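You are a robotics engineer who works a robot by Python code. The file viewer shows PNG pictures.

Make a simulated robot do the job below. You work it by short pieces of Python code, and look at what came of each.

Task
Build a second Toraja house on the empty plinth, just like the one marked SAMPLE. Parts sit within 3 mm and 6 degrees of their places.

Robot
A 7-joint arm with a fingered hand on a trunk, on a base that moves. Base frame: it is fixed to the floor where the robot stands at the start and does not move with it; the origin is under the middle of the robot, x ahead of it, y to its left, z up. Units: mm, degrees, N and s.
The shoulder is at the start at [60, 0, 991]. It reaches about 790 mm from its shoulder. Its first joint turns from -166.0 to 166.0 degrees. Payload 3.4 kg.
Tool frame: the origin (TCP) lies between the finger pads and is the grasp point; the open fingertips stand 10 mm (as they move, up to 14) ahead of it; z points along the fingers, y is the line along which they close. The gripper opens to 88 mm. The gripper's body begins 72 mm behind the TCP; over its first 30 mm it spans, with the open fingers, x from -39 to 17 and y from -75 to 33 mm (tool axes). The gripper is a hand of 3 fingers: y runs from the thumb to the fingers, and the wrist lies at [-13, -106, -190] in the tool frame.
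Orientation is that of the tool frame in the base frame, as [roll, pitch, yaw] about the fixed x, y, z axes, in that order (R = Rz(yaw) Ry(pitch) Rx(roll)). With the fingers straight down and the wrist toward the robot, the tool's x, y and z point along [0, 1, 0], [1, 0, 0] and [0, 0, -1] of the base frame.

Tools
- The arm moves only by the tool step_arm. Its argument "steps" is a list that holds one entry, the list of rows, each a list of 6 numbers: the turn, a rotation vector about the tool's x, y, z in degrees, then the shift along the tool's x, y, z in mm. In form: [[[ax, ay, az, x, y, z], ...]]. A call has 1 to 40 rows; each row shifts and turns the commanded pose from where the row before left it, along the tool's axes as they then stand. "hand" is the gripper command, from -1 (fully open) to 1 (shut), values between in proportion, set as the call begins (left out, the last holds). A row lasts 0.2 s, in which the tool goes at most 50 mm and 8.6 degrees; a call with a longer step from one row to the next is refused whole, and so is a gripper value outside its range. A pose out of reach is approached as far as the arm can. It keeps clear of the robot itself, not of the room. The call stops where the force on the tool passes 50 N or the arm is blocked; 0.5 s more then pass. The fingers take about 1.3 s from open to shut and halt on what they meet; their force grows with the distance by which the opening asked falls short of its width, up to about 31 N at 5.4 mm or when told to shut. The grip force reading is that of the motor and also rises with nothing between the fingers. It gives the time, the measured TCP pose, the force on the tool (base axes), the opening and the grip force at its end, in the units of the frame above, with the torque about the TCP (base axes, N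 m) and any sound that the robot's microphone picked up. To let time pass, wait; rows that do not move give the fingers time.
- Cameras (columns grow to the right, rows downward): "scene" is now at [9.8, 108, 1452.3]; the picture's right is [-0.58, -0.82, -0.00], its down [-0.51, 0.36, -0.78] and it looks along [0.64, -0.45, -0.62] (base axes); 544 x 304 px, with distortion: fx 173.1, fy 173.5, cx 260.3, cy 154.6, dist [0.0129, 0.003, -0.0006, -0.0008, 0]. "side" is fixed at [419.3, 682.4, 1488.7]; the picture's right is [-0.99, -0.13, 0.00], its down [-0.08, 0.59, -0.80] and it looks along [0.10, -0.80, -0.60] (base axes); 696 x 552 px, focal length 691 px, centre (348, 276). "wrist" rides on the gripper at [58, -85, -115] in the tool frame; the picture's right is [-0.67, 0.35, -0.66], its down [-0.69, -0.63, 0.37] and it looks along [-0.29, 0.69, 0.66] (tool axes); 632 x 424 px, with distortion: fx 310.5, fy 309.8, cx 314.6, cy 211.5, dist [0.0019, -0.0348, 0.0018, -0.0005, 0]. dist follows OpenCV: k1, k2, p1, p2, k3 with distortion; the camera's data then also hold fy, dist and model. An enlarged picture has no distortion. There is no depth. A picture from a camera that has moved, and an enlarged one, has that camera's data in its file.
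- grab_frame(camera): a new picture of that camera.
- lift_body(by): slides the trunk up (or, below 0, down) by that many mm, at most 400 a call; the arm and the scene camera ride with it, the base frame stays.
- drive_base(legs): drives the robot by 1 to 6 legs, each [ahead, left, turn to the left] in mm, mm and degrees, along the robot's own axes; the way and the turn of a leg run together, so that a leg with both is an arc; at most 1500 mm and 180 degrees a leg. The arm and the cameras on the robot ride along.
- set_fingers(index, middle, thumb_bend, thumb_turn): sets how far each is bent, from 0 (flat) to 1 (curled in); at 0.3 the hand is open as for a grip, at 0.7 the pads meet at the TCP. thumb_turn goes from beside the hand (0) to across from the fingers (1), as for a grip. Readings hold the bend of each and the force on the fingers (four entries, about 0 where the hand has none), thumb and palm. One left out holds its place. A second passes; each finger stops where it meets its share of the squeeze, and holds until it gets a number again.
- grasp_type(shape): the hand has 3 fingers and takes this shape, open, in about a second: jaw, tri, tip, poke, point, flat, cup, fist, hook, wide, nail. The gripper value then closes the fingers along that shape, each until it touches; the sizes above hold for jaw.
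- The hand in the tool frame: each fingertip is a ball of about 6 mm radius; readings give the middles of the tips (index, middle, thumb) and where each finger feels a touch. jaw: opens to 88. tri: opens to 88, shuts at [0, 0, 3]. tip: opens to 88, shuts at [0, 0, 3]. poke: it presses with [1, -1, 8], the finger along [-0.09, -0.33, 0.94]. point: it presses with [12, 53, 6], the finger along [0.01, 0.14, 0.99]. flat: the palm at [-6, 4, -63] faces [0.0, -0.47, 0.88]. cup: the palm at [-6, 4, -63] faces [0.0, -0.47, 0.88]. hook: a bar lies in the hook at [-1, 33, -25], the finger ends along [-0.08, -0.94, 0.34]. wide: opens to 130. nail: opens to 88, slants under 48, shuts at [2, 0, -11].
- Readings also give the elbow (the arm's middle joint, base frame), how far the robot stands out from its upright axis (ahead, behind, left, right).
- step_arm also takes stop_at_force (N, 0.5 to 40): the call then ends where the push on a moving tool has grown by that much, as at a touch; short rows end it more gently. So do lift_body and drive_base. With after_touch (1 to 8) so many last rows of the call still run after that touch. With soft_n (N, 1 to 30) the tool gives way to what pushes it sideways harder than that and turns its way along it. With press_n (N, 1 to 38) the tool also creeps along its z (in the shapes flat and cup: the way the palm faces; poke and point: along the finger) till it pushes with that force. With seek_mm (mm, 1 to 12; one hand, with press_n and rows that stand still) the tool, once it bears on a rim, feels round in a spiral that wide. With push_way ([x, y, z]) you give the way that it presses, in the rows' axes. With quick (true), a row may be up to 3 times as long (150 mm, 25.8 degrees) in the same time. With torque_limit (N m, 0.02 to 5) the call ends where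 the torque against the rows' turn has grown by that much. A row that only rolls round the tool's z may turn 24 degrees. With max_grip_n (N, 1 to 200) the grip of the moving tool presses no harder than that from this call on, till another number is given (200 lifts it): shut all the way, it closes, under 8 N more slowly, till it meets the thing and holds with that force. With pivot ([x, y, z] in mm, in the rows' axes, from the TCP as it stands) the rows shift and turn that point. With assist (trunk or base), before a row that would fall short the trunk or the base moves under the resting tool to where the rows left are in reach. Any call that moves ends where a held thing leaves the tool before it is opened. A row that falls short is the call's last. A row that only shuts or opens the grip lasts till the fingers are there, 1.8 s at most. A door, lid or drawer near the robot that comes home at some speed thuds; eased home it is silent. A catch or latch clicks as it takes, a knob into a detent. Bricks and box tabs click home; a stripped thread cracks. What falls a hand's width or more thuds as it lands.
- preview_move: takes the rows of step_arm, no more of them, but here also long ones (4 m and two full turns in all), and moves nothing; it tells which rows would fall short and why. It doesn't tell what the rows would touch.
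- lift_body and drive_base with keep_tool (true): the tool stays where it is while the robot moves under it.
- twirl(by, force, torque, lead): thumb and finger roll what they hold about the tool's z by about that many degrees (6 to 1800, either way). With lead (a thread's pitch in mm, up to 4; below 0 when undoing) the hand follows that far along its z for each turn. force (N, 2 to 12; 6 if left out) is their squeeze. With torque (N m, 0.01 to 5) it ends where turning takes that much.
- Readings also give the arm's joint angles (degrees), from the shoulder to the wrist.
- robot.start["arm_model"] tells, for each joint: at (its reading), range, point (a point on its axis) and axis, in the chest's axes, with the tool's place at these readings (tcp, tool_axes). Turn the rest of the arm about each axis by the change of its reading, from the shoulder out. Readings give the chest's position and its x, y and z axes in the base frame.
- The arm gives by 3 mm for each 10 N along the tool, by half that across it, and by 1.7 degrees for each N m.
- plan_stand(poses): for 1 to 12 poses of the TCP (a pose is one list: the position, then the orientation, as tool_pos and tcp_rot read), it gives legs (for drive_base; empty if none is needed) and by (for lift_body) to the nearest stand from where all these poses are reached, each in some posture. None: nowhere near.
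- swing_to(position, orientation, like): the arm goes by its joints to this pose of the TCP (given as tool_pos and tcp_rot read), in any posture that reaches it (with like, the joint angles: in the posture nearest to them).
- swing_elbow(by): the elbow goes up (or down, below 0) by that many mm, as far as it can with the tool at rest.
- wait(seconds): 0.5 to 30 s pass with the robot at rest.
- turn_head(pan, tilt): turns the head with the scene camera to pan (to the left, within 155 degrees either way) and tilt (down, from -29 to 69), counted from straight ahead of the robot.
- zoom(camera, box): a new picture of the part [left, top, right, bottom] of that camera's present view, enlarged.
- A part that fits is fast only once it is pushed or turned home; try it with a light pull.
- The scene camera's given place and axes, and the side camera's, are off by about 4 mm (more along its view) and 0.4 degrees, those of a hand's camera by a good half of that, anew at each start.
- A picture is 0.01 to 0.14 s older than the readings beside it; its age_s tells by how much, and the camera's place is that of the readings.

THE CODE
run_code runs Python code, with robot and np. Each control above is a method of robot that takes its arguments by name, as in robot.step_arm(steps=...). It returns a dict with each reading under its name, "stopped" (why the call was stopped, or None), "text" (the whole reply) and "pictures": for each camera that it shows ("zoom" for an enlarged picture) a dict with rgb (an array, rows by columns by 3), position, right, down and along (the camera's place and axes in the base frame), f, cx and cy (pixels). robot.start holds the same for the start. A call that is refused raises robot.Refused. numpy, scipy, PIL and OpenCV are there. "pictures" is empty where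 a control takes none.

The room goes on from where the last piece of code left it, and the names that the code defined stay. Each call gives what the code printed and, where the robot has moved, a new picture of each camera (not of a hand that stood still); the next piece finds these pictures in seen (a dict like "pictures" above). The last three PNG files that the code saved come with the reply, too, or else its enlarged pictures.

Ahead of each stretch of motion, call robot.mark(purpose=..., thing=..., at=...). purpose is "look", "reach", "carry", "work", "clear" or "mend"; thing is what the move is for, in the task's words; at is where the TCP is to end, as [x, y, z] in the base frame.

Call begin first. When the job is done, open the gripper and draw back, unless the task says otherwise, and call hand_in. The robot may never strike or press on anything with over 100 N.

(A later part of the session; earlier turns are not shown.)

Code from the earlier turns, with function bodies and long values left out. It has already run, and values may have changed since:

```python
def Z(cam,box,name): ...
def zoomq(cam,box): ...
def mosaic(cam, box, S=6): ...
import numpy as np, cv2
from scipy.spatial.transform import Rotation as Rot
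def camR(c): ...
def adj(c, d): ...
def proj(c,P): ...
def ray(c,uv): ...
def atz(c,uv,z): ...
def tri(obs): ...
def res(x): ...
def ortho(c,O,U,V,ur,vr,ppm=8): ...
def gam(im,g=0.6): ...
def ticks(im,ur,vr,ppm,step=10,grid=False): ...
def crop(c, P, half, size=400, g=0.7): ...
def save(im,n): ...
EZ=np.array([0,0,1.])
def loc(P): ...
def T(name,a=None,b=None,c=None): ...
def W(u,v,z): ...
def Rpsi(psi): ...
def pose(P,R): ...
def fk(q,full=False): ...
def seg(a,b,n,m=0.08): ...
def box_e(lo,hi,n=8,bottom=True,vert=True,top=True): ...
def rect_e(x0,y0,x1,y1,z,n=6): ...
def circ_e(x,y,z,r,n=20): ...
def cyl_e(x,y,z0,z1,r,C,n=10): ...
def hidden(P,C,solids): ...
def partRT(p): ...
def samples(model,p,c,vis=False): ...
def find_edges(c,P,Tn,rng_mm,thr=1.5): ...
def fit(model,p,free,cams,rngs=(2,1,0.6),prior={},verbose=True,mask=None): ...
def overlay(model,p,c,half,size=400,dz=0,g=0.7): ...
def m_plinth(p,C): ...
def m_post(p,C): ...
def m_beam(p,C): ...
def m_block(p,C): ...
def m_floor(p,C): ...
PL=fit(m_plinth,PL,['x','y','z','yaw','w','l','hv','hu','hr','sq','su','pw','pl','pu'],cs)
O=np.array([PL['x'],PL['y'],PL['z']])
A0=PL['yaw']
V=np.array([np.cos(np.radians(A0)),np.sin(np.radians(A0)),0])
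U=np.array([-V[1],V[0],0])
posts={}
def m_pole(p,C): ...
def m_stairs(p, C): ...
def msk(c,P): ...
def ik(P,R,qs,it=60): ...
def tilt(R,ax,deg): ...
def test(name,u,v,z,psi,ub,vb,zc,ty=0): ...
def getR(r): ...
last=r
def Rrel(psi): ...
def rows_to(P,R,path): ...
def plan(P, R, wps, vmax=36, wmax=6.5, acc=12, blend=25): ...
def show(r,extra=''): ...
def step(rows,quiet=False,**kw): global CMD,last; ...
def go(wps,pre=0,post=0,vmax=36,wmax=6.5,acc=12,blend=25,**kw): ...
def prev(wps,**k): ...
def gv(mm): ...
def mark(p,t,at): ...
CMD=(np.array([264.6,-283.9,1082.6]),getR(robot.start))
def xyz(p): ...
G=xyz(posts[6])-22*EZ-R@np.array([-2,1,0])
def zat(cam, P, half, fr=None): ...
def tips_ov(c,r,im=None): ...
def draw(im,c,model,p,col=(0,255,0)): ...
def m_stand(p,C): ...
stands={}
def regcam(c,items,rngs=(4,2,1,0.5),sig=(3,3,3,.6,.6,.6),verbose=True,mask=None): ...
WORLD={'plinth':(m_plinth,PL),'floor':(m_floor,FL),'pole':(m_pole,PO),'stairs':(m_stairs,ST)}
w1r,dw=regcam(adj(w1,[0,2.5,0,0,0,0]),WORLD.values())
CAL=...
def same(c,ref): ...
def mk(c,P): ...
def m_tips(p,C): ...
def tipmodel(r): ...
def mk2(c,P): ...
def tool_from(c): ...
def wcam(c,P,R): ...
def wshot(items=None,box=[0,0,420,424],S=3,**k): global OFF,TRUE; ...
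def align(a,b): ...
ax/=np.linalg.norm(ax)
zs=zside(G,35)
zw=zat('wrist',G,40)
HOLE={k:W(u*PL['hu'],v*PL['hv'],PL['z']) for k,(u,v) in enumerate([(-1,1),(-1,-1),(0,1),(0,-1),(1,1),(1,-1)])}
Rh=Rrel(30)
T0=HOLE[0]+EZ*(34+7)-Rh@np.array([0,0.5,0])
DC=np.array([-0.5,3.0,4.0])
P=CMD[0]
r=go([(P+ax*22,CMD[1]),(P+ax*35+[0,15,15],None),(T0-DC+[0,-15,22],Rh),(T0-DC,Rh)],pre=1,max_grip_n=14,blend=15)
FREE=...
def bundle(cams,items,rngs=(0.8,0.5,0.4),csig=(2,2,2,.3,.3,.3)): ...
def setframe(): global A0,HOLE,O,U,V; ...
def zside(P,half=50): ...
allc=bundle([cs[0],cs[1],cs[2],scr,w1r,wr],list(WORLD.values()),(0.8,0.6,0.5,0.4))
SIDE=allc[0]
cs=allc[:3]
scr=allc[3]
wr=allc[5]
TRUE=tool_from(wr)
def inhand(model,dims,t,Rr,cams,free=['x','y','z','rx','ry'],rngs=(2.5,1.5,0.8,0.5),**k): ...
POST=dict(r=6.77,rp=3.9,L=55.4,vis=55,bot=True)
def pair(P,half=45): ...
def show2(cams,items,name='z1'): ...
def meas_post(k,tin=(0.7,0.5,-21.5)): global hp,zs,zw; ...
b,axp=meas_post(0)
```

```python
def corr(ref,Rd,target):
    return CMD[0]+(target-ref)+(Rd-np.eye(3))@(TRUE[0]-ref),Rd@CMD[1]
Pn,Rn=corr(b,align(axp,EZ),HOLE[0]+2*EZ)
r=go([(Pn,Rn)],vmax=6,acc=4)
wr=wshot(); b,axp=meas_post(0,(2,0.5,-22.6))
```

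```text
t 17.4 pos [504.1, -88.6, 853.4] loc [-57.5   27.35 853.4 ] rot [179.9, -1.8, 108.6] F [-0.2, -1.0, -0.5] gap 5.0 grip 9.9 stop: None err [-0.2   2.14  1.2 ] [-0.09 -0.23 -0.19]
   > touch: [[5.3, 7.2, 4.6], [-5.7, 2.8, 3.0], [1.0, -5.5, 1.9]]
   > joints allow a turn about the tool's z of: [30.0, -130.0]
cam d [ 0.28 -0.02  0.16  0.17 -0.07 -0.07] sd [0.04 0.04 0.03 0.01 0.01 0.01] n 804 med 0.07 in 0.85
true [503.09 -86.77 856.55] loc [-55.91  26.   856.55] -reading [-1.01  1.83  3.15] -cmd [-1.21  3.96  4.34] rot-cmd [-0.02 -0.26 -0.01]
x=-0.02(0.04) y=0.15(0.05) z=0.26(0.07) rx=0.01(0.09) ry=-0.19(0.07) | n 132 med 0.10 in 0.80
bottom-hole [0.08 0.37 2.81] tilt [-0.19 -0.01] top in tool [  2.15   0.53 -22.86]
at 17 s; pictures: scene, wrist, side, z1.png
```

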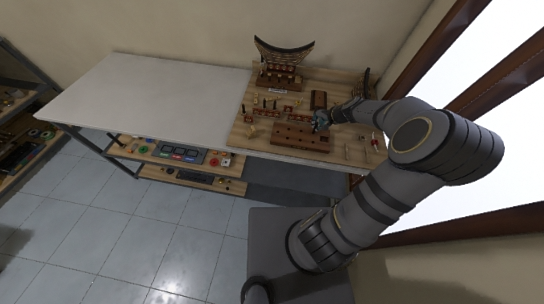

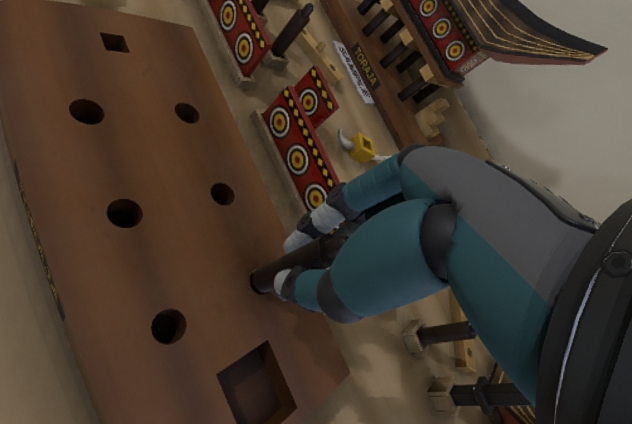

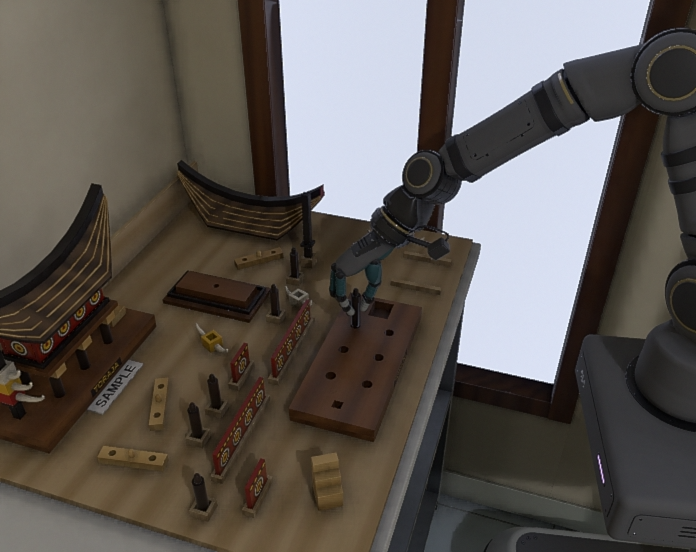

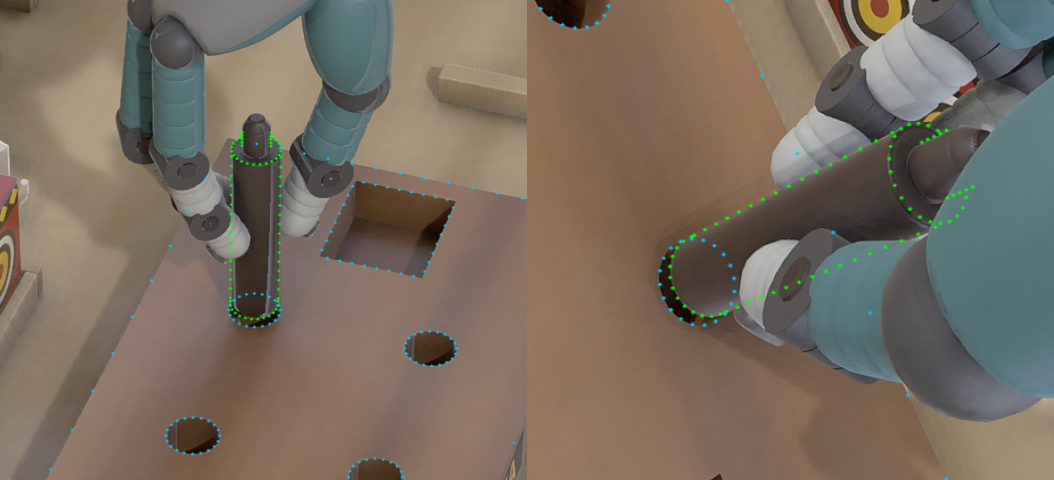

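```python
def lower(dxy,dist,first=2.0,stp=3.0,f=4,Rd=np.eye(3),ref=None,**kw):
    # small sideways trim in the first row, then straight down till a touch
    global CMD
    P,R=CMD; e0=np.array(last['tool_pos'])-P
    P1=P+np.r_[dxy[0],dxy[1],0]+((Rd-np.eye(3))@(TRUE[0]-ref) if ref is not None else 0); R1=Rd@R
    n=int(np.ceil((dist-first)/stp)); path=[(P1-first*EZ,R1)]+[(P1-d*EZ,R1) for d in np.linspace(first,dist,n+1)[1:]]
    z0=last['tool_pos'][2]
    r=step(rows_to(P,R,path),stop_at_force=f,**kw)
    if r['stopped']: CMD=(np.r_[CMD[0][:2],r['tool_pos'][2]-e0[2]],CMD[1])
    print('went down',round(z0-r['tool_pos'][2],1),'forces',r['finger forces'])
    return r
mark('carry','post',CMD[0]-16*EZ)
r=lower((HOLE[0]-b)[:2],18,first=1.0)
wr=wshot()
t=TRUE[0]+TRUE[1]@np.array([2.1,.5,-22.8]); zs,zw=pair(t-25*EZ)
SEAT=dict(POST); SEAT.update(vis=40,bot=False)
hp=inhand(m_post,SEAT,t,np.eye(3),[zs,zw]); Rp,tp=partRT(hp); print('top-hole',tp-HOLE[0],tp[2],np.degrees(Rp[:2,2])); show2([zs,zw],[(m_post,hp),(m_plinth,PL)])
```

```text
t 19.8 pos [503.6, -87.6, 837.7] loc [-56.62  26.66 837.7 ] rot [179.9, -1.9, 108.8] F [0.4, 0.5, 1.6] gap 5.7 grip 13.4 stop: stopped in row 7: the force on the tool changed by as much as was asked; the commanded pose now lies on the row's line, as far along as the tool got err [-0.62  3.51  3.5 ] [ 0.01 -0.2   0.01]
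   > touch: [[3.8, 6.3, 3.1], [-6.3, 3.5, 2.8], [1.1, -6.4, 2.0]]
   > joints allow a turn about the tool's z of: [30.0, -150.0]
   > stopped in row 7: the force on the tool changed by as much as was asked; the commanded pose now lies on the row's line, as far along as the tool got
went down 15.7 forces [11.3, 2.4, 0.0, 0.0, 12.7, 0.0]
cam d [0.11 1.15 1.08 0.1  0.02 0.06] sd [0.04 0.04 0.04 0.01 0.01 0.01] n 706 med 0.07 in 0.85
true [503.18 -86.62 839.84] loc [-55.74  26.06 839.84] -reading [-0.42  0.98  2.14] -cmd [-1.04  4.49  3.34] rot-cmd [ 0.1  -0.27  0.02]
x=0.27(0.04) y=0.35(0.04) z=0.34(0.07) rx=-0.35(0.15) ry=-0.20(0.11) | n 104 med 0.09 in 0.79
top-hole [ 0.23  0.76 41.78] 863.0386275685415 [-0.2   0.35]
at 20 s; pictures: scene, wrist, side, z1.png
```

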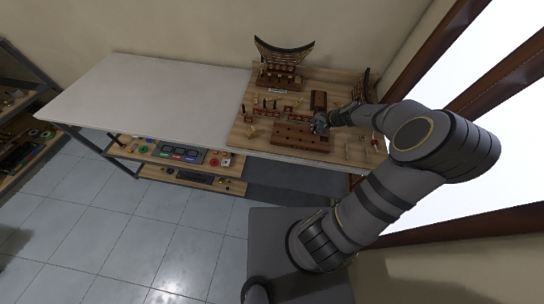

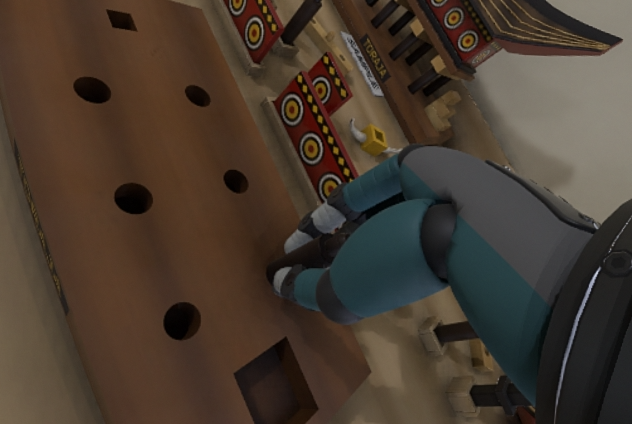

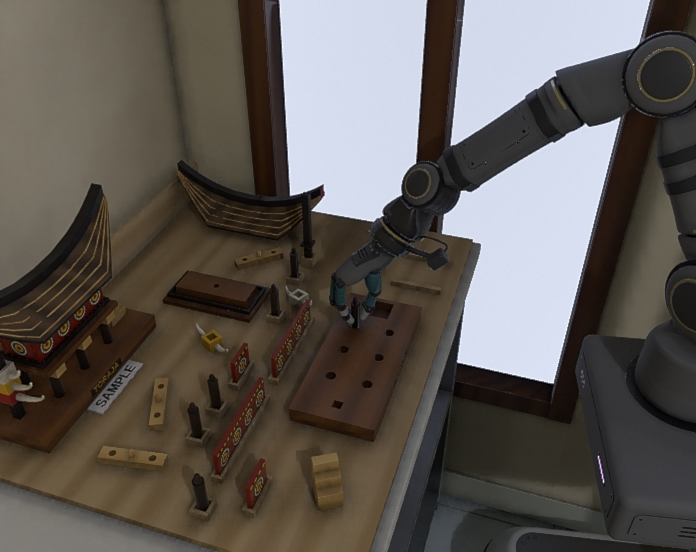

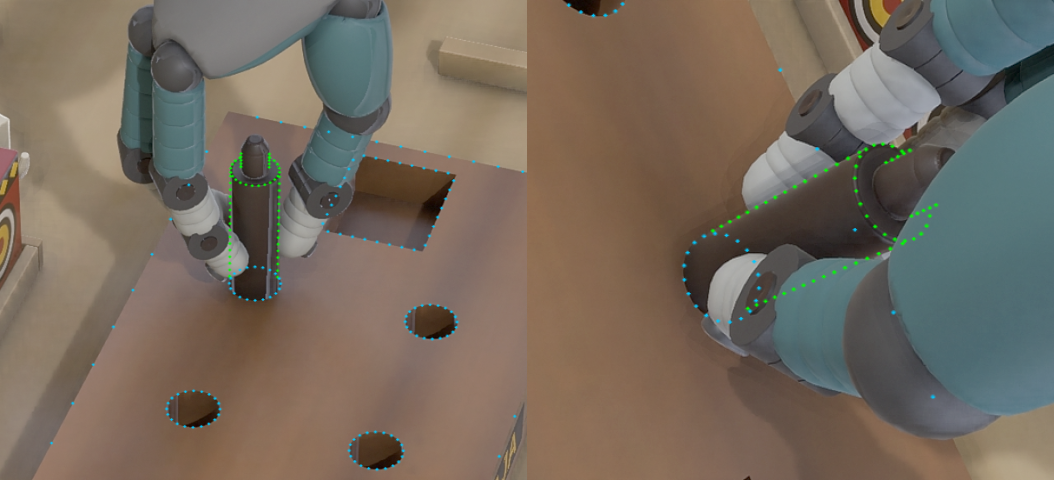

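```python
open('lib5.py','w').write('''
def hand_spheres(g):
    ch=[[(10,22,-68,9),(9,24+.17*g,-32,8),(7,12+.38*g,-9,7),(5,g/2+6,3,6.3)],[(-13,25,-68,9),(-13,30+.25*g,-33,8),(-11,15+.43*g,-10,7),(-9,g/2+6,3,6.3)],
        [(3,-27,-76,14),(2,-28-.1*g,-42,11),(1,-18-.34*g,-13,8),(0,-g/2-6.5,2,6.5)],[(5,15,-76,14),(3,-25,-92,16)],[(-12,15,-76,14),(-15,-25,-92,16)],
        [(-12.7,-52,-118,36),(-12.7,-106,-190,48)],[(20,-70,-115,10),(63,-97,-126,22)]]
    S=[]
    for c in ch:
        c=np.array(c,float)
        for a,b in zip(c,c[1:]): S+=[a+(b-a)*t for t in np.linspace(0,1,5)]
    return np.array(S)
def solids():
    out=[]
    for k,(m,p) in list(WORLD.items())+list(EXTRA.items()):
        R,t=partRT(p)
        for s in m(p,np.array([999.,0,0]))[1]:
            if s[0]=='c': out.append((k,R,t,s))
            else: out.append((k,R,t,s))
        if k in ('red','yellow','white'):
            L={'red':53,'yellow':41,'white':30}[k]; out.append((k+'horn',R,t,('b',(-L,-5,-14),(L,5,3))))
    return out
def clear(path,g,skip=(),extra=None,top=4):
    S=hand_spheres(g)
    if extra is not None: S=np.vstack([S,extra])
    X=np.vstack([P+S[:,:3]@R.T for P,R in path]); rr=np.tile(S[:,3],len(path)); best={}
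    for k,R,t,s in solids():
        if k in skip: continue
        q=(X-t)@R
        if s[0]=='b': lo,hi=np.array(s[1]),np.array(s[2]); e=abs(q-(lo+hi)/2)-(hi-lo)/2
        else: e=np.c_[np.hypot(q[:,0]-s[1],q[:,1]-s[2])-s[5],abs(q[:,2]-(s[3]+s[4])/2)-(s[4]-s[3])/2]
        d=np.linalg.norm(np.maximum(e,0),axis=1)+np.minimum(e.max(1),0)-rr; i=d.argmin()
        if k not in best or d[i]<best[k][0]: best[k]=(d[i],i//len(S),i%len(S))
    o=sorted(best.items(),key=lambda a:a[1][0])[:top]
    print('clear:',', '.join('%s %.1f (%d/%d s%d)'%(k,v[0],v[1],len(path),v[2]) for k,v in o)); return o[0][1][0]
def tpath(wps,**k): return [(P+DC,R) for P,R in plan(*CMD,wps,vmax=8,wmax=3,acc=100,blend=k.get('blend',25))]
def bx(u0,u1,v0,v1,z0,z1):
    c=W((u0+u1)/2,(v0+v1)/2,z1); return (m_block,dict(x=c[0],y=c[1],z=z1,yaw=A0,l=v1-v0,w=u1-u0,h=z1-z0))
def wshot(items=None,box=[0,0,420,424],S=3,**k):
    global DC,TRUE,wr
    w=mosaic('wrist',box,S); wr,d=regcam(wcam(w,CMD[0]+DC,getR(last)),items or WORLD.values(),verbose=k.pop('verbose',True),**k)
    TRUE=tool_from(wr); DC=TRUE[0]-CMD[0]
    print('true loc',loc(TRUE[0]),'-reading',TRUE[0]-last['tool_pos'],'-cmd',DC,'rot-cmd',np.degrees(Rot.from_matrix(TRUE[1]@CMD[1].T).as_rotvec()))
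    CAL.append(dict(r={k:v for k,v in last.items() if k!='pictures'},cmd=CMD,nom={k:v for k,v in w.items() if k!='rgb'},reg={k:v for k,v in wr.items() if k!='rgb'}))
    return wr
''')
exec(open('lib5.py').read())
DC=TRUE[0]-CMD[0]
EXTRA={'table':bx(-380,900,-113,450,760,795.8),'window':bx(-500,-383,-900,500,0,2000),'backwall':bx(-500,900,440,600,0,2000),
 'sample':bx(16,272,320,436,795,885),'sampleroof':bx(0,290,330,426,885,1030),'roof':bx(-343,-251,232,376,795,835),'roofr':bx(-315,-279,164,442,835,905)}
def seated(k):
    p=dict(SEAT); p.update(x=HOLE[k][0],y=HOLE[k][1],z=863.1); WORLD['P%d'%k]=(m_post,p)
seated(0)
def grasp_post(i,psi):
    R=Rrel(psi); return xyz(stands[i])*[1,1,0]+[0,0,851.1-22]-R@np.array([0,0.5,0]),R
for psi in (-35,-25,-15,0,15):
    G,R=grasp_post(5,psi); print(psi,end=' '); clear([(G+z*EZ,R) for z in (0,10,20,40,60)],32,skip=('p5','st5'))
```

```text
-35 clear: pole 12.5 (0/5 s23), stpole 19.8 (0/5 s29), white 22.4 (0/5 s44), whitehorn 24.0 (0/5 s44)
-25 clear: pole 15.5 (0/5 s50), stpole 22.8 (0/5 s29), table 24.0 (0/5 s14), white 25.4 (0/5 s44)
-15 clear: pole 17.8 (0/5 s50), table 24.0 (0/5 s14), stpole 26.2 (0/5 s29), white 28.8 (0/5 s44)
0 clear: pole 16.8 (0/5 s53), table 24.0 (0/5 s14), stpole 31.8 (0/5 s29), whitehorn 34.0 (0/5 s14)
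15 clear: pole 9.1 (0/5 s55), table 24.0 (0/5 s14), whitehorn 28.6 (0/5 s14), floor 31.2 (0/5 s14)
at 20 s; pictures: none, as the robot has not moved
```

```python
def leave_and_reach(G,R,g,thing,skip,up=55,over=55,zt=None,ex=True,pre=1):
    P=CMD[0]; Gc=G-DC
    a=P+up*EZ; b=Gc+over*EZ; zt=max(a[2],b[2]) if zt is None else zt
    mid=[]
    if zt>max(a[2],b[2])+1: mid=[(np.r_[(a*0.75+b*0.25)[:2],zt],None),(np.r_[(a*0.25+b*0.75)[:2],zt],None)]
    wps=[(P+up*0.6*EZ,CMD[1]),(a,None)]+mid+[(b,None),(Gc+over*0.65*EZ,R),(Gc,R)]
    c=clear(tpath(wps,blend=22),g,skip=skip)
    if not ex or c<1.5: print('NOT RUN'); return None
    path=plan(*CMD,wps,blend=22); rows=[[0.]*6]*pre+rows_to(*CMD,path)
    mark('reach',thing,Gc)
    return step(rows,hand=gv(g))
def check_post(i):
    global zs,zw
    wshot(); t=xyz(stands[i])*[1,1,0]+[0,0,851.1]; q=TRUE[1].T@(xyz(posts[i])-24*EZ-TRUE[0]); print('post in tool',q)
    zs,zw=pair(t-22*EZ); tr=dict(tool_pos=TRUE[0],tcp_rot=pose(*TRUE)[3:],fingertips=last['fingertips'])
    show2([zs,zw],[(m_post,posts[i]),(m_tips,tipmodel(tr))]); return q
G,R=grasp_post(5,-10)
r=leave_and_reach(G,R,34,'post',('st5',),up=58,over=62)
if r: q=check_post(5)
```

```text
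clear: p5 9.8 (31/35 s14), P0 10.0 (0/35 s14), plinth 16.7 (0/35 s29), pole 18.2 (31/35 s51)
t 23.9 pos [618.8, -217.4, 825.8] loc [-161.46  164.97  825.8 ] rot [-179.8, -0.1, 68.9] F [-0.1, -0.1, 0.5] gap 32.8 grip 0.0 stop: None err [-0.03  1.99  0.04] [0.17 0.15 0.15]
   > joints allow a turn about the tool's z of: [70.0, -60.0]
cam d [ 0.31  0.96  0.01  0.08 -0.01 -0.03] sd [0.06 0.06 0.04 0.02 0.02 0.01] n 604 med 0.10 in 0.89
true loc [-159.85  163.03  828.98] -reading [-1.59  1.96  3.18] -cmd [-1.62  3.94  3.21] rot-cmd [0.17 0.11 0.23]
post in tool [0.73 1.06 1.75]
at 24 s; pictures: scene, wrist, side, z1.png
```

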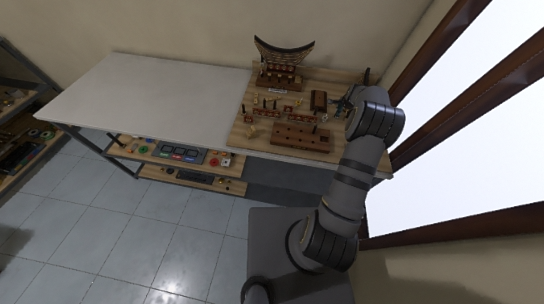

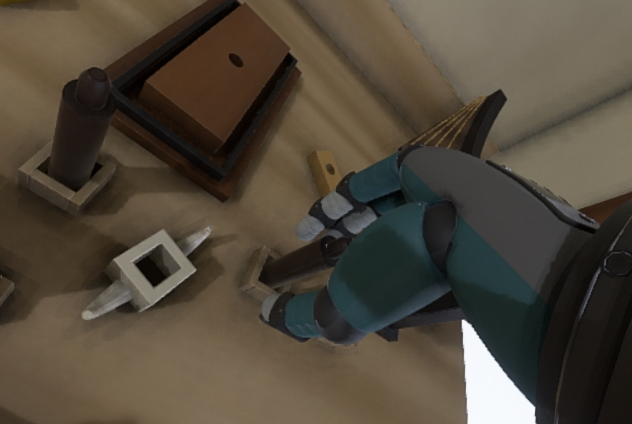

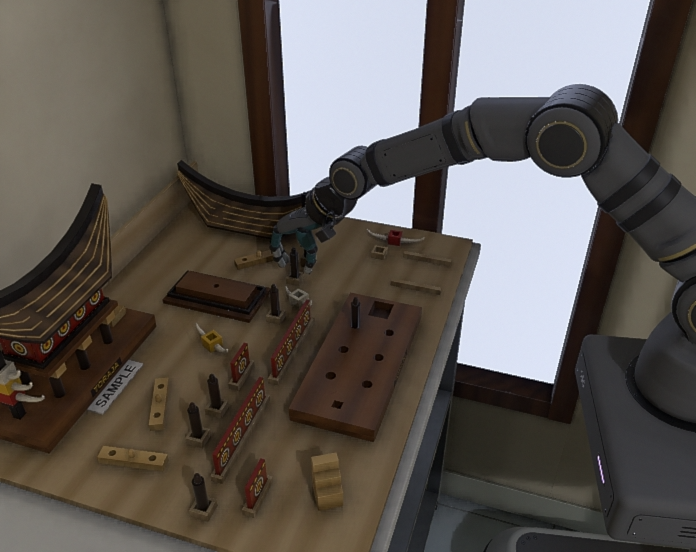

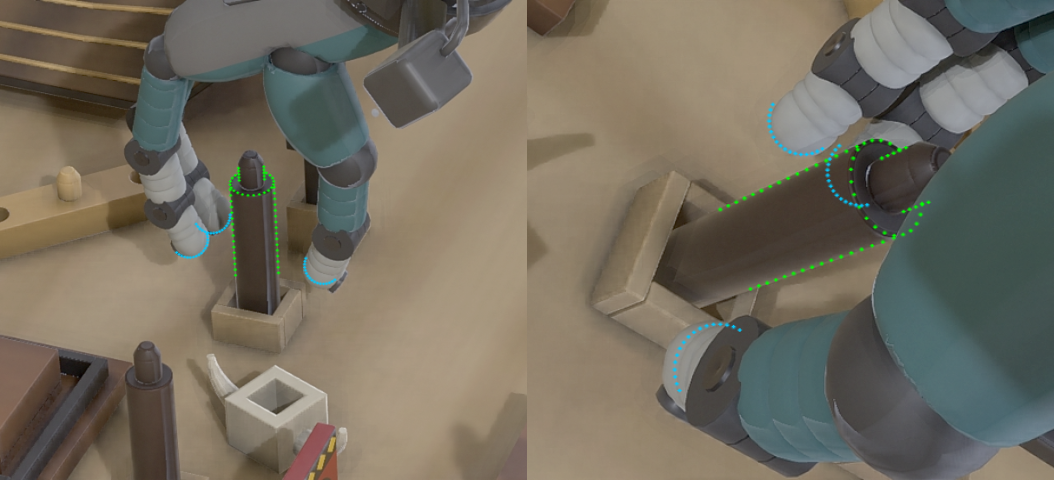

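```python
def touch_of(r):
    import re,ast
    m=re.search(r'touch: (.*)',r['text']); 
    return ast.literal_eval(re.sub(r'-(?=[,\]])','None',m.group(1))) if m else None
def close_on(dx,dy,n=7,rz=0):
    if max(abs(dx),abs(dy),abs(rz)*0.5)>0.6: step([[0,0,rz,dx,dy,0]],quiet=True)
    r=step([[0.]*6],hand=1.0,max_grip_n=n); print(r['fingertips'],r['finger forces']); return r
def post_spheres(): return np.array([[0,0,z,7] for z in (10,20,28)],float)
def carry_post(i,k,psi=30,zt=None):
    WORLD.pop('p%d'%i,None)
    Rh=Rrel(psi); T0=HOLE[k]+EZ*(33.4+5)-Rh@np.array([0.7,0.5,0])-DC
    P=CMD[0]; zt=zt or 905-DC[2]
    a=np.r_[P[:2],zt]; b=np.r_[T0[:2],zt]
    wps=[(P+20*EZ,CMD[1]),(a,None),(b,None),(T0+18*EZ,Rh),(T0,Rh)]
    c=clear(tpath(wps,blend=20),8,skip=('st%d'%i,'plinth','table'),extra=post_spheres())
    if c<3: print('NOT RUN'); return
    mark('carry','post',T0-18*EZ)
    return go(wps,pre=1,max_grip_n=14,blend=20)
r=close_on(q[0]+0.3,q[1]-0.5)
tc=touch_of(r)
if tc and all(t is not None for t in tc):
    r=carry_post(5,1,zt=925)
    if r: wshot(); b,axp=meas_post(1,(0.7,0.5,-22))
```

```text
t 26.1 pos [620.6, -215.1, 825.8] loc [-158.85  166.29  825.8 ] rot [-179.8, -0.1, 68.9] F [0.2, 0.3, -0.1] gap 3.8 grip 5.0 stop: None err [0.88 3.53 0.04] [0.17 0.15 0.15]
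   > mean force: [0.32, -0.28, 0.31]
   > touch: [[3.1, 3.8, 4.3], [-5.2, 2.8, 5.2], [0.5, -8.3, 1.4]]
   > joints allow a turn about the tool's z of: [70.0, -60.0]
[[4.9, 7.1, 5.2], [-10.1, 7.7, 3.5], [0.4, -13.1, 2.7]] [6.4, 1.1, 0.0, 0.0, 5.9, 0.1]
clear: P0 14.2 (45/46 s22), pole 18.4 (0/46 s51), whitehorn 29.5 (0/46 s67), stpole 31.4 (0/46 s29)
t 29.8 pos [454.8, -77.6, 857.4] loc [-56.33 -23.15 857.4 ] rot [-179.8, -0.1, 108.6] F [-0.1, 0.1, 0.7] gap 2.0 grip 9.1 stop: None err [1.   2.72 0.96] [ 0.03  0.22 -0.15]
   > touch: [[0.9, 3.5, -9.6], [-8.7, 6.1, 2.4], [1.0, -4.6, 2.1]]
   > joints allow a turn about the tool's z of: [20.0, -180.0]
cam d [ 0.88 -0.87  1.07  0.03 -0.04  0.01] sd [0.04 0.05 0.03 0.01 0.01 0.01] n 836 med 0.09 in 0.83
true loc [-54.98 -24.47 859.79] -reading [-1.03  1.58  2.39] -cmd [-0.03  4.3   3.35] rot-cmd [ 0.07  0.24 -0.12]
x=-0.43(0.05) y=-0.40(0.07) z=0.58(0.09) rx=-1.81(0.11) ry=0.57(0.10) | n 88 med 0.15 in 0.74
bottom-hole [ 0.7  -1.82  5.74] tilt [0.57 1.81] top in tool [  0.47  -0.04 -22.57]
at 30 s; pictures: scene, wrist, side, z1.png
```

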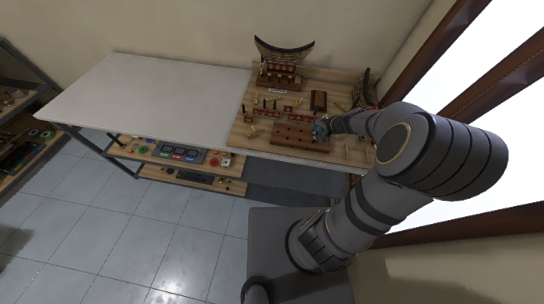

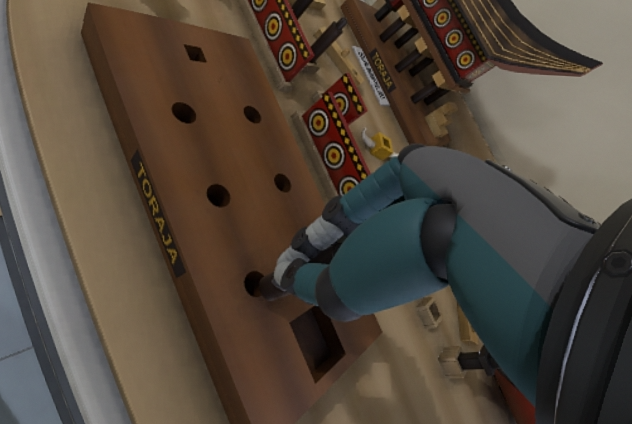

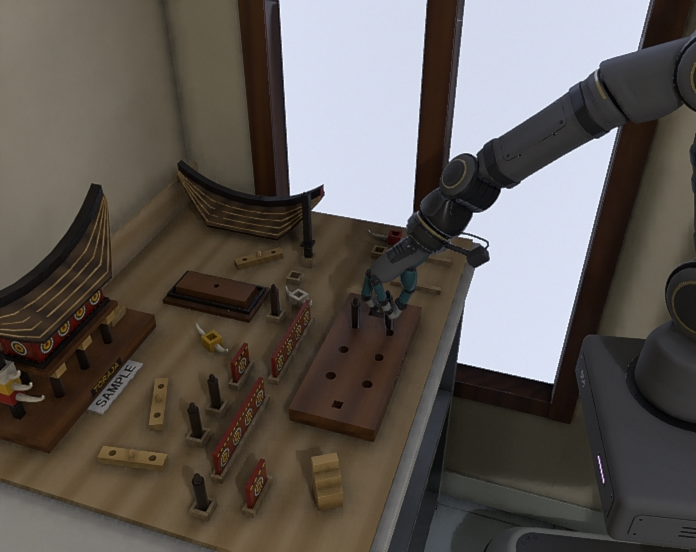

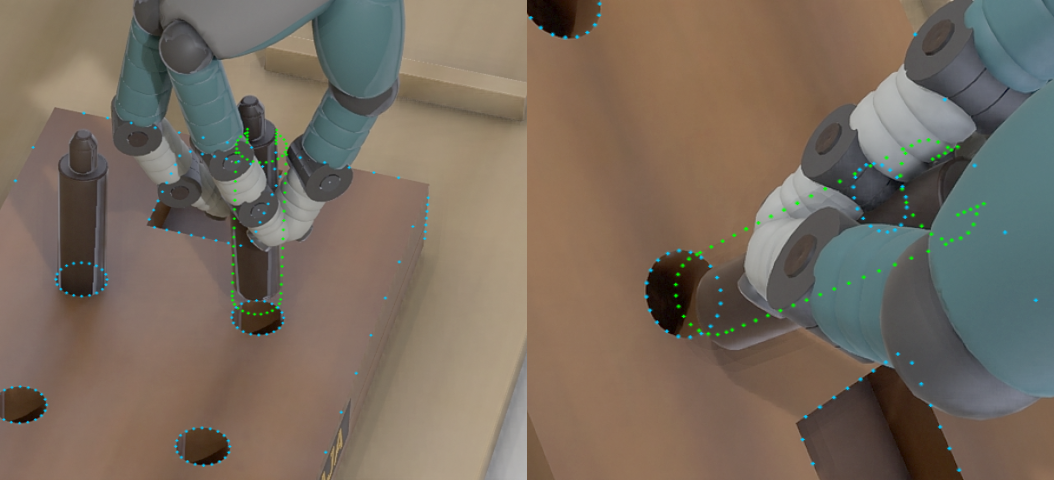

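```python
print(last['fingertips'],last['finger forces'])
b,axp=meas_post(1,(-5.5,-0.5,-23))
scm=zat('scene',b+20*EZ,60); save(gam(scm['rgb']),'z2')
```

```text
[[4.3, -2.3, 2.3], [-10.6, 7.5, 3.2], [2.8, -8.0, 1.9]] [0.8, 10.2, 0.1, 0.1, 10.1, 0.0]
x=0.42(0.06) y=1.25(0.08) z=1.90(0.09) rx=-0.61(0.11) ry=2.64(0.10) | n 94 med 0.16 in 0.76
bottom-hole [ 0.59 -5.21  8.08] tilt [2.64 0.61] top in tool [ -4.44   0.29 -24.9 ]
at 30 s; pictures: z1.png, z2.png
```

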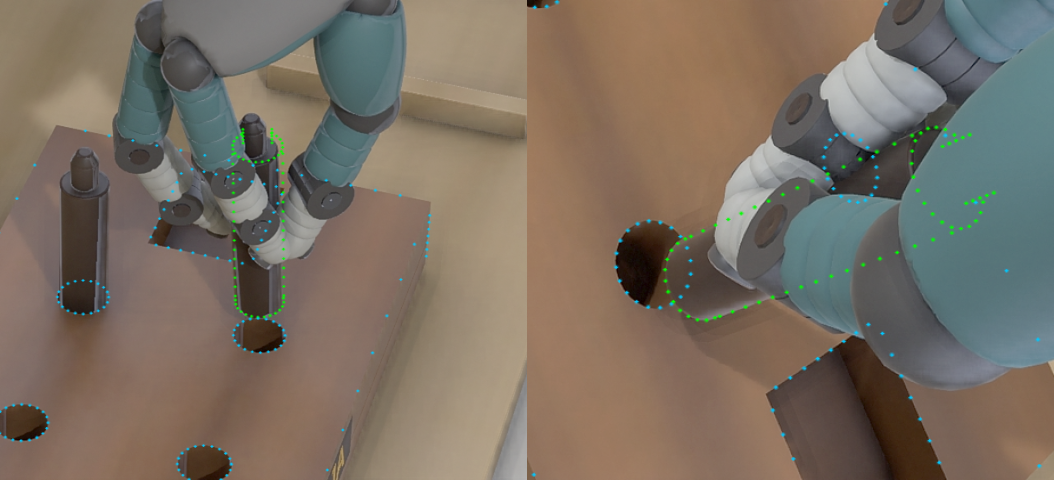

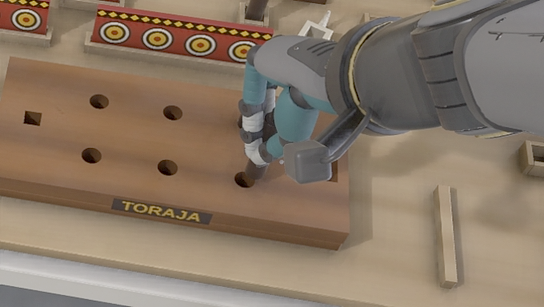

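```python
def m_post2(p,C):
    E,S=m_post(p,C); 
    return E+circ_e(0,0,p['ph'],p['rt'],16)+[seg(a[0][0]*[1,1,0]+[0,0,p['pc']],a[0][0]*[p['rt']/p['rp'],p['rt']/p['rp'],0]+[0,0,p['ph']],4,0.2) for a in cyl_e(0,0,0,1,p['rp'],C)],[S[0],('c',0,0,0,p['pc'],p['rp'])]
zs0=zside(HOLE[0]+EZ*35,22)
p0=dict(WORLD['P0'][1]); p0.update(ph=11.5,rt=2.2,pc=7.5,rx=0,ry=0)
p0=fit(m_post2,p0,['x','z','ph','rt','pc','rp','ry'],[zs0],(1.5,1,0.6)); 
POST.update(ph=p0['ph'],rt=p0['rt'],pc=p0['pc'],rp=p0['rp']); SEAT.update(ph=p0['ph'],rt=p0['rt'],pc=p0['pc'],rp=p0['rp'])
hp=inhand(m_post2,POST,TRUE[0]+TRUE[1]@np.array([-6,1.5,-25]),np.eye(3),[zs,zw]); Rp,tp=partRT(hp); b=tp-POST['L']*Rp[:,2]; axp=Rp[:,2]
print('bottom-hole',b-HOLE[1],'tilt',np.degrees(Rp[:2,2]),'top in tool',TRUE[1].T@(tp-TRUE[0]),'at tips',TRUE[1].T@(tp-27*axp-TRUE[0]))
zs2=zside(b+35*EZ,32)
save(np.hstack([draw(gam(zs0['rgb']),zs0,m_post2,p0)[:,200:500],draw(gam(zs2['rgb']),zs2,m_post2,hp)[:,150:550]]),'z1'); save(draw(gam(zw['rgb']),zw,m_post2,hp),'z2')
```

```text
x=503.14(0.03) z=862.57(0.08) ph=11.48(0.10) rt=1.97(0.06) pc=7.47(0.35) rp=3.79(0.05) ry=-0.51(0.08) | n 86 med 0.09 in 0.81
x=0.24(0.05) y=-0.20(0.11) z=-2.70(0.10) rx=-1.06(0.13) ry=0.19(0.09) | n 98 med 0.15 in 0.77
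bottom-hole [ 4.84 -6.93  5.43] tilt [0.19 1.06] top in tool [ -6.27   1.68 -22.31] at tips [-6.79  1.53  4.69]
at 30 s; pictures: z1.png, z2.png
```

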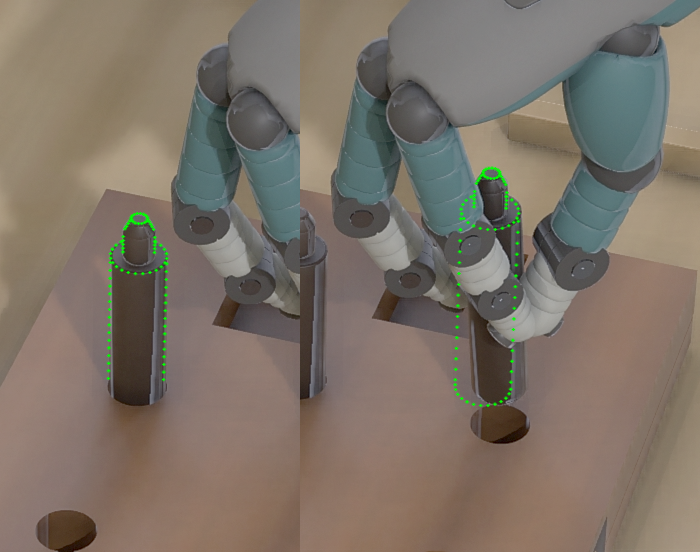

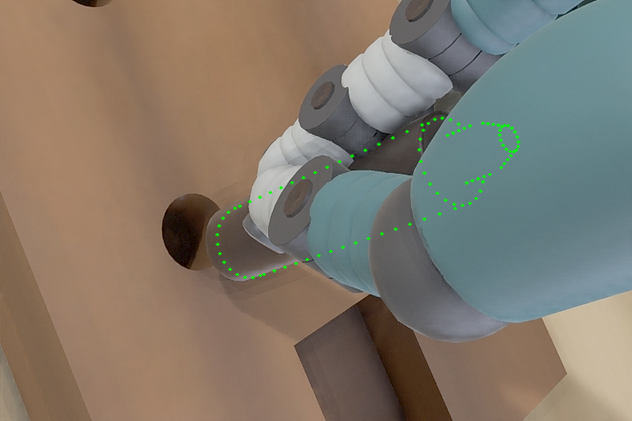

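```python
b0=HOLE[1]+[0.59,-5.21,8.08]
d_=ray(zs2,(342,173.5)); X=zs2['position']+np.linspace(700,1200,10001)[:,None]*d_; i=np.where(np.diff(np.sign(np.linalg.norm(X-b0,axis=1)-66.9)))[0]
ax0=(X[i[0]]-b0)/66.9; print(ax0)
hp=inhand(m_post2,POST,b0+55.4*ax0,align(EZ,ax0),[zs2,zw],rngs=(1,0.7,0.5)); Rp,tp=partRT(hp); b=tp-POST['L']*Rp[:,2]; axp=Rp[:,2]
print('bottom-hole',b-HOLE[1],'tilt',np.degrees(Rp[:2,2]),'top in tool',TRUE[1].T@(tp-TRUE[0]),'at tips',TRUE[1].T@(tp-27*axp-TRUE[0]))
save(np.hstack([draw(gam(zs2['rgb']),zs2,m_post2,hp)[60:480,200:500],draw(gam(zw['rgb']),zw,m_post2,hp)[:420]]),'z1')
```

```text
[0.06 0.04 1.  ]
x=0.48(0.03) y=-0.75(0.07) z=-0.46(0.07) rx=0.43(0.10) ry=0.24(0.06) | n 126 med 0.13 in 0.82
bottom-hole [ 0.8  -5.56  7.63] tilt [3.72 2.1 ] top in tool [ -3.82   1.84 -24.36] at tips [-4.26 -0.05  2.57]
at 30 s; pictures: z1.png
```

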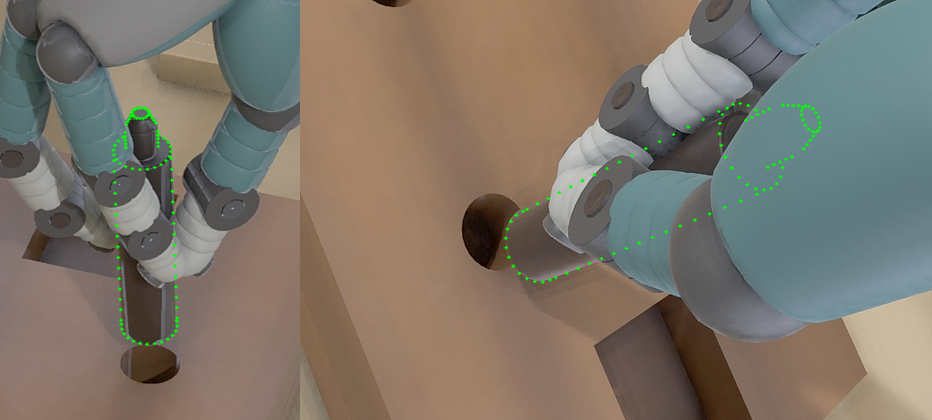

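```python
def track(model,p,Told,cams,free=['x','y','z','rx','ry'],rngs=(1.2,0.8,0.5),**k):
    # part carried along with the tool since Told
    Rp,tp=partRT(p); Rd=TRUE[1]@Told[1].T
    return inhand(model,{a:b for a,b in p.items() if a not in('R0','t0')},TRUE[0]+Rd@(tp-Told[0]),Rd@Rp,cams,free,rngs,**k)
def post_report(k):
    Rp,tp=partRT(hp); b=tp-POST['L']*Rp[:,2]
    print('bottom-hole',b-HOLE[k],'tilt',np.degrees(Rp[:2,2]),'top z %.1f'%tp[2],'at tips',TRUE[1].T@(tp-27*Rp[:,2]-TRUE[0]))
    show2([zs,zw],[(m_post2,hp),(m_plinth,PL)]); return b,Rp[:,2]
def retrack_post(k):
    global hp,zs,zw
    Told=TRUE; wshot(); zs,zw=pair(TRUE[0]-3*EZ); hp=track(m_post2,hp,Told,[zs,zw]); return post_report(k)
Pn,Rn=corr(b,align(axp,EZ),HOLE[1]+1.8*EZ)
r=go([(Pn,Rn)],vmax=6,acc=4)
b,axp=retrack_post(1); print(last['fingertips'],last['finger forces'])
```

```text
t 31.1 pos [450.8, -73.5, 852.6] loc [-53.09 -27.87 852.6 ] rot [175.8, -0.6, 108.6] F [0.2, 0.6, 0.3] gap 2.5 grip 6.3 stop: None err [-0.18  2.39  1.86] [-0.19 -0.06 -0.18]
   > touch: [-, [-8.8, 4.9, 2.4], [-0.6, -6.0, 1.3]]
   > joints allow a turn about the tool's z of: [30.0, -180.0]
cam d [ 0.45  0.57 -0.98  0.13 -0.08  0.1 ] sd [0.04 0.04 0.03 0.01 0.01 0.01] n 917 med 0.08 in 0.81
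true loc [-51.61 -28.74 854.71] -reading [-0.57  1.62  2.11] -cmd [-0.74  4.01  3.96] rot-cmd [-0.02 -0.06 -0.12]
x=-1.28(0.03) y=-0.19(0.06) z=-0.40(0.06) rx=-0.78(0.09) ry=-1.22(0.06) | n 129 med 0.10 in 0.86
bottom-hole [-0.65 -1.28  2.04] tilt [-1.53  0.88] top z 878.7 at tips [-4.57 -0.92  2.9 ]
[[4.7, -3.5, 0.5], [-11.8, 8.2, 4.0], [1.4, -8.6, 2.4]] [0.2, 8.9, 0.0, 0.0, 9.3, 0.0]
at 31 s; pictures: scene, wrist, side, z1.png
```

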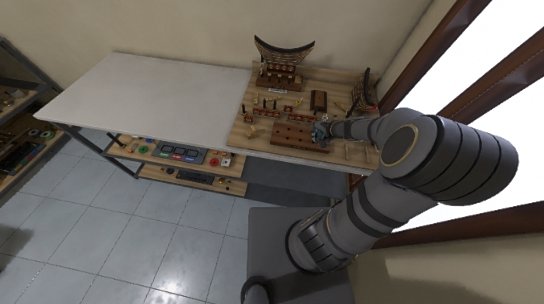

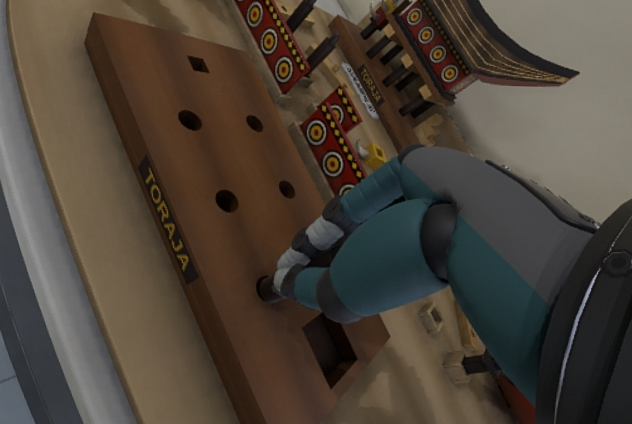

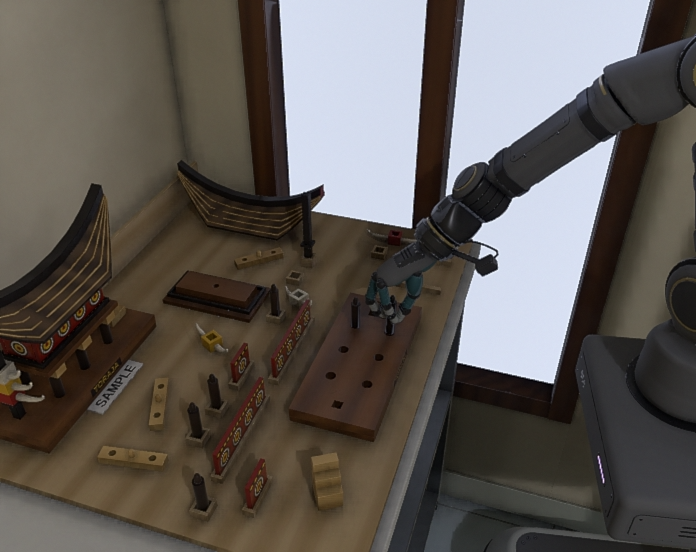

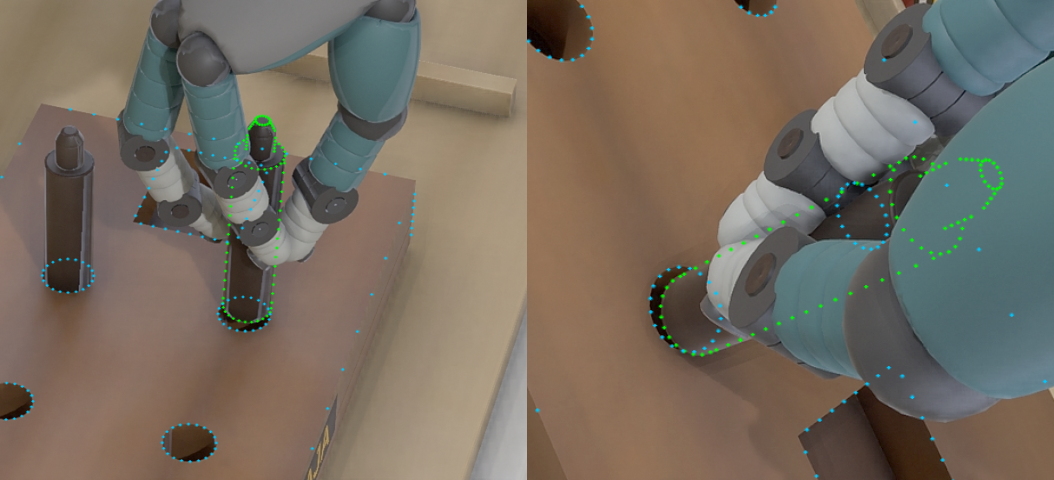

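```python
def lower(dxy,dist,first=0.3,stp=3.5,f=4,Rd=np.eye(3),ref=None,slow=(1.2,2.7),**kw):
    global CMD
    P,R=CMD
    P1=P+np.r_[dxy[0],dxy[1],0]+((Rd-np.eye(3))@(TRUE[0]-ref) if ref is not None else 0); R1=Rd@R
    ds=[first]+[d for d in slow if first<d<dist]; n=int(np.ceil((dist-ds[-1])/stp)); ds+=list(np.linspace(ds[-1],dist,n+1)[1:])
    z0=last['tool_pos'][2]; ez=z0-P[2]
    r=step(rows_to(P,R,[(P1-d*EZ,R1) for d in ds]),stop_at_force=f,quiet=True,**kw)
    if r['stopped']: CMD=(np.r_[CMD[0][:2],r['tool_pos'][2]-ez],CMD[1])
    print('t',r['t'],'went down',round(z0-r['tool_pos'][2],1),'of',dist,'F',r['force'],'fingers',r['finger forces'],'stop:',(r['stopped'] or '')[:60],[l for l in r['text'].split('\n') if 'sound' in l or 'heard' in l])
    return r
def seat_post(k,b,axp):
    global hp
    r=lower((HOLE[k]-b)[:2],b[2]-HOLE[k][2]+13.6+2.5,Rd=align(axp,EZ),ref=b)
    hp.update(vis=40,bot=False)
    return retrack_post(k)
b,axp=seat_post(1,b,axp)
```

```text
t 32.6 went down 2.5 of 18.144368832074043 F [-0.5, 0.0, 0.2] fingers [0.0, 9.3, 0.0, 0.0, 11.6, 0.0] stop: stopped in row 5: the force on the tool changed by as much a []
cam d [ 0.68 -0.24 -1.19  0.07 -0.04  0.04] sd [0.04 0.04 0.03 0.01 0.01 0.01] n 930 med 0.09 in 0.82
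true loc [-50.57 -27.9  853.48] -reading [-0.54  1.07  3.38] -cmd [-1.2   4.07  5.24] rot-cmd [ 0.17 -0.03 -0.11]
x=0.01(0.05) y=0.19(0.08) z=0.15(0.11) rx=-1.34(0.24) ry=0.52(0.15) | n 80 med 0.21 in 0.61
bottom-hole [-0.97 -0.94  0.86] tilt [0.55 1.15] top z 877.5 at tips [-4.91 -1.28  2.71]
at 33 s; pictures: scene, wrist, side, z1.png
```

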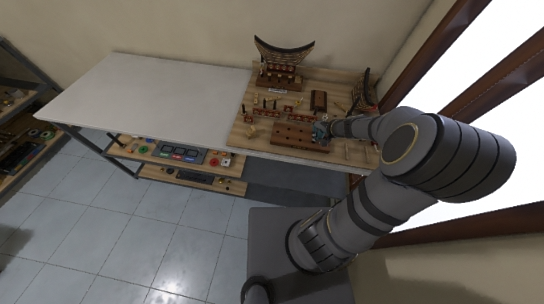

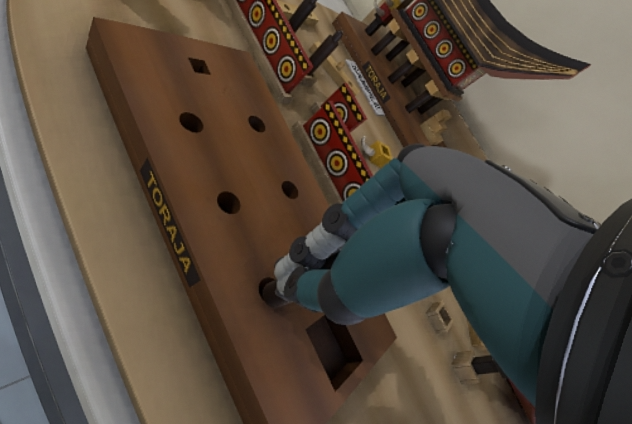

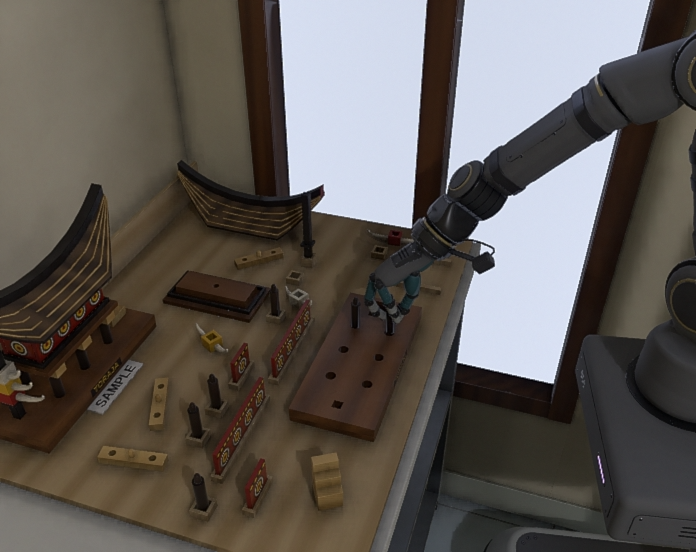

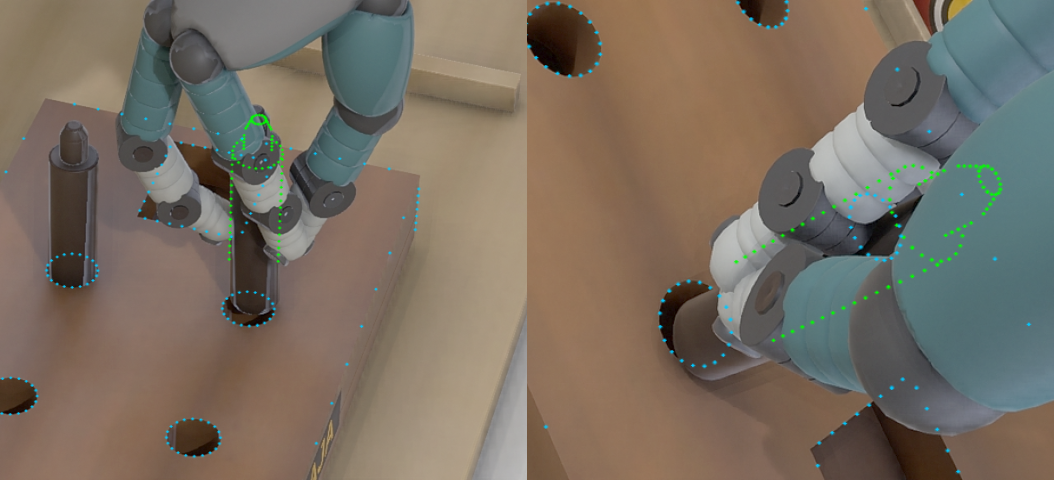

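```python
print(last['fingertips'],last['bend'],touch_of(last),last['finger_force'],last['finger_gap'])
zs2=zside(TRUE[0]-3*EZ,32); zw2=same(zat('wrist',TRUE[0]-12*EZ,26),wr)
save(gam(zs2['rgb']),'z1'); save(gam(zw2['rgb']),'z2')
```

```text
[[4.8, -7.2, 0.1], [-12.1, 7.7, 3.6], [-0.9, -9.0, 2.0]] [0.73, 0.67, 0.66, 1.0] [None, [-9.3, 5.3, 4.2], [-1.5, -6.4, 2.9]] 14.0 0.0
at 33 s; pictures: z1.png, z2.png
```

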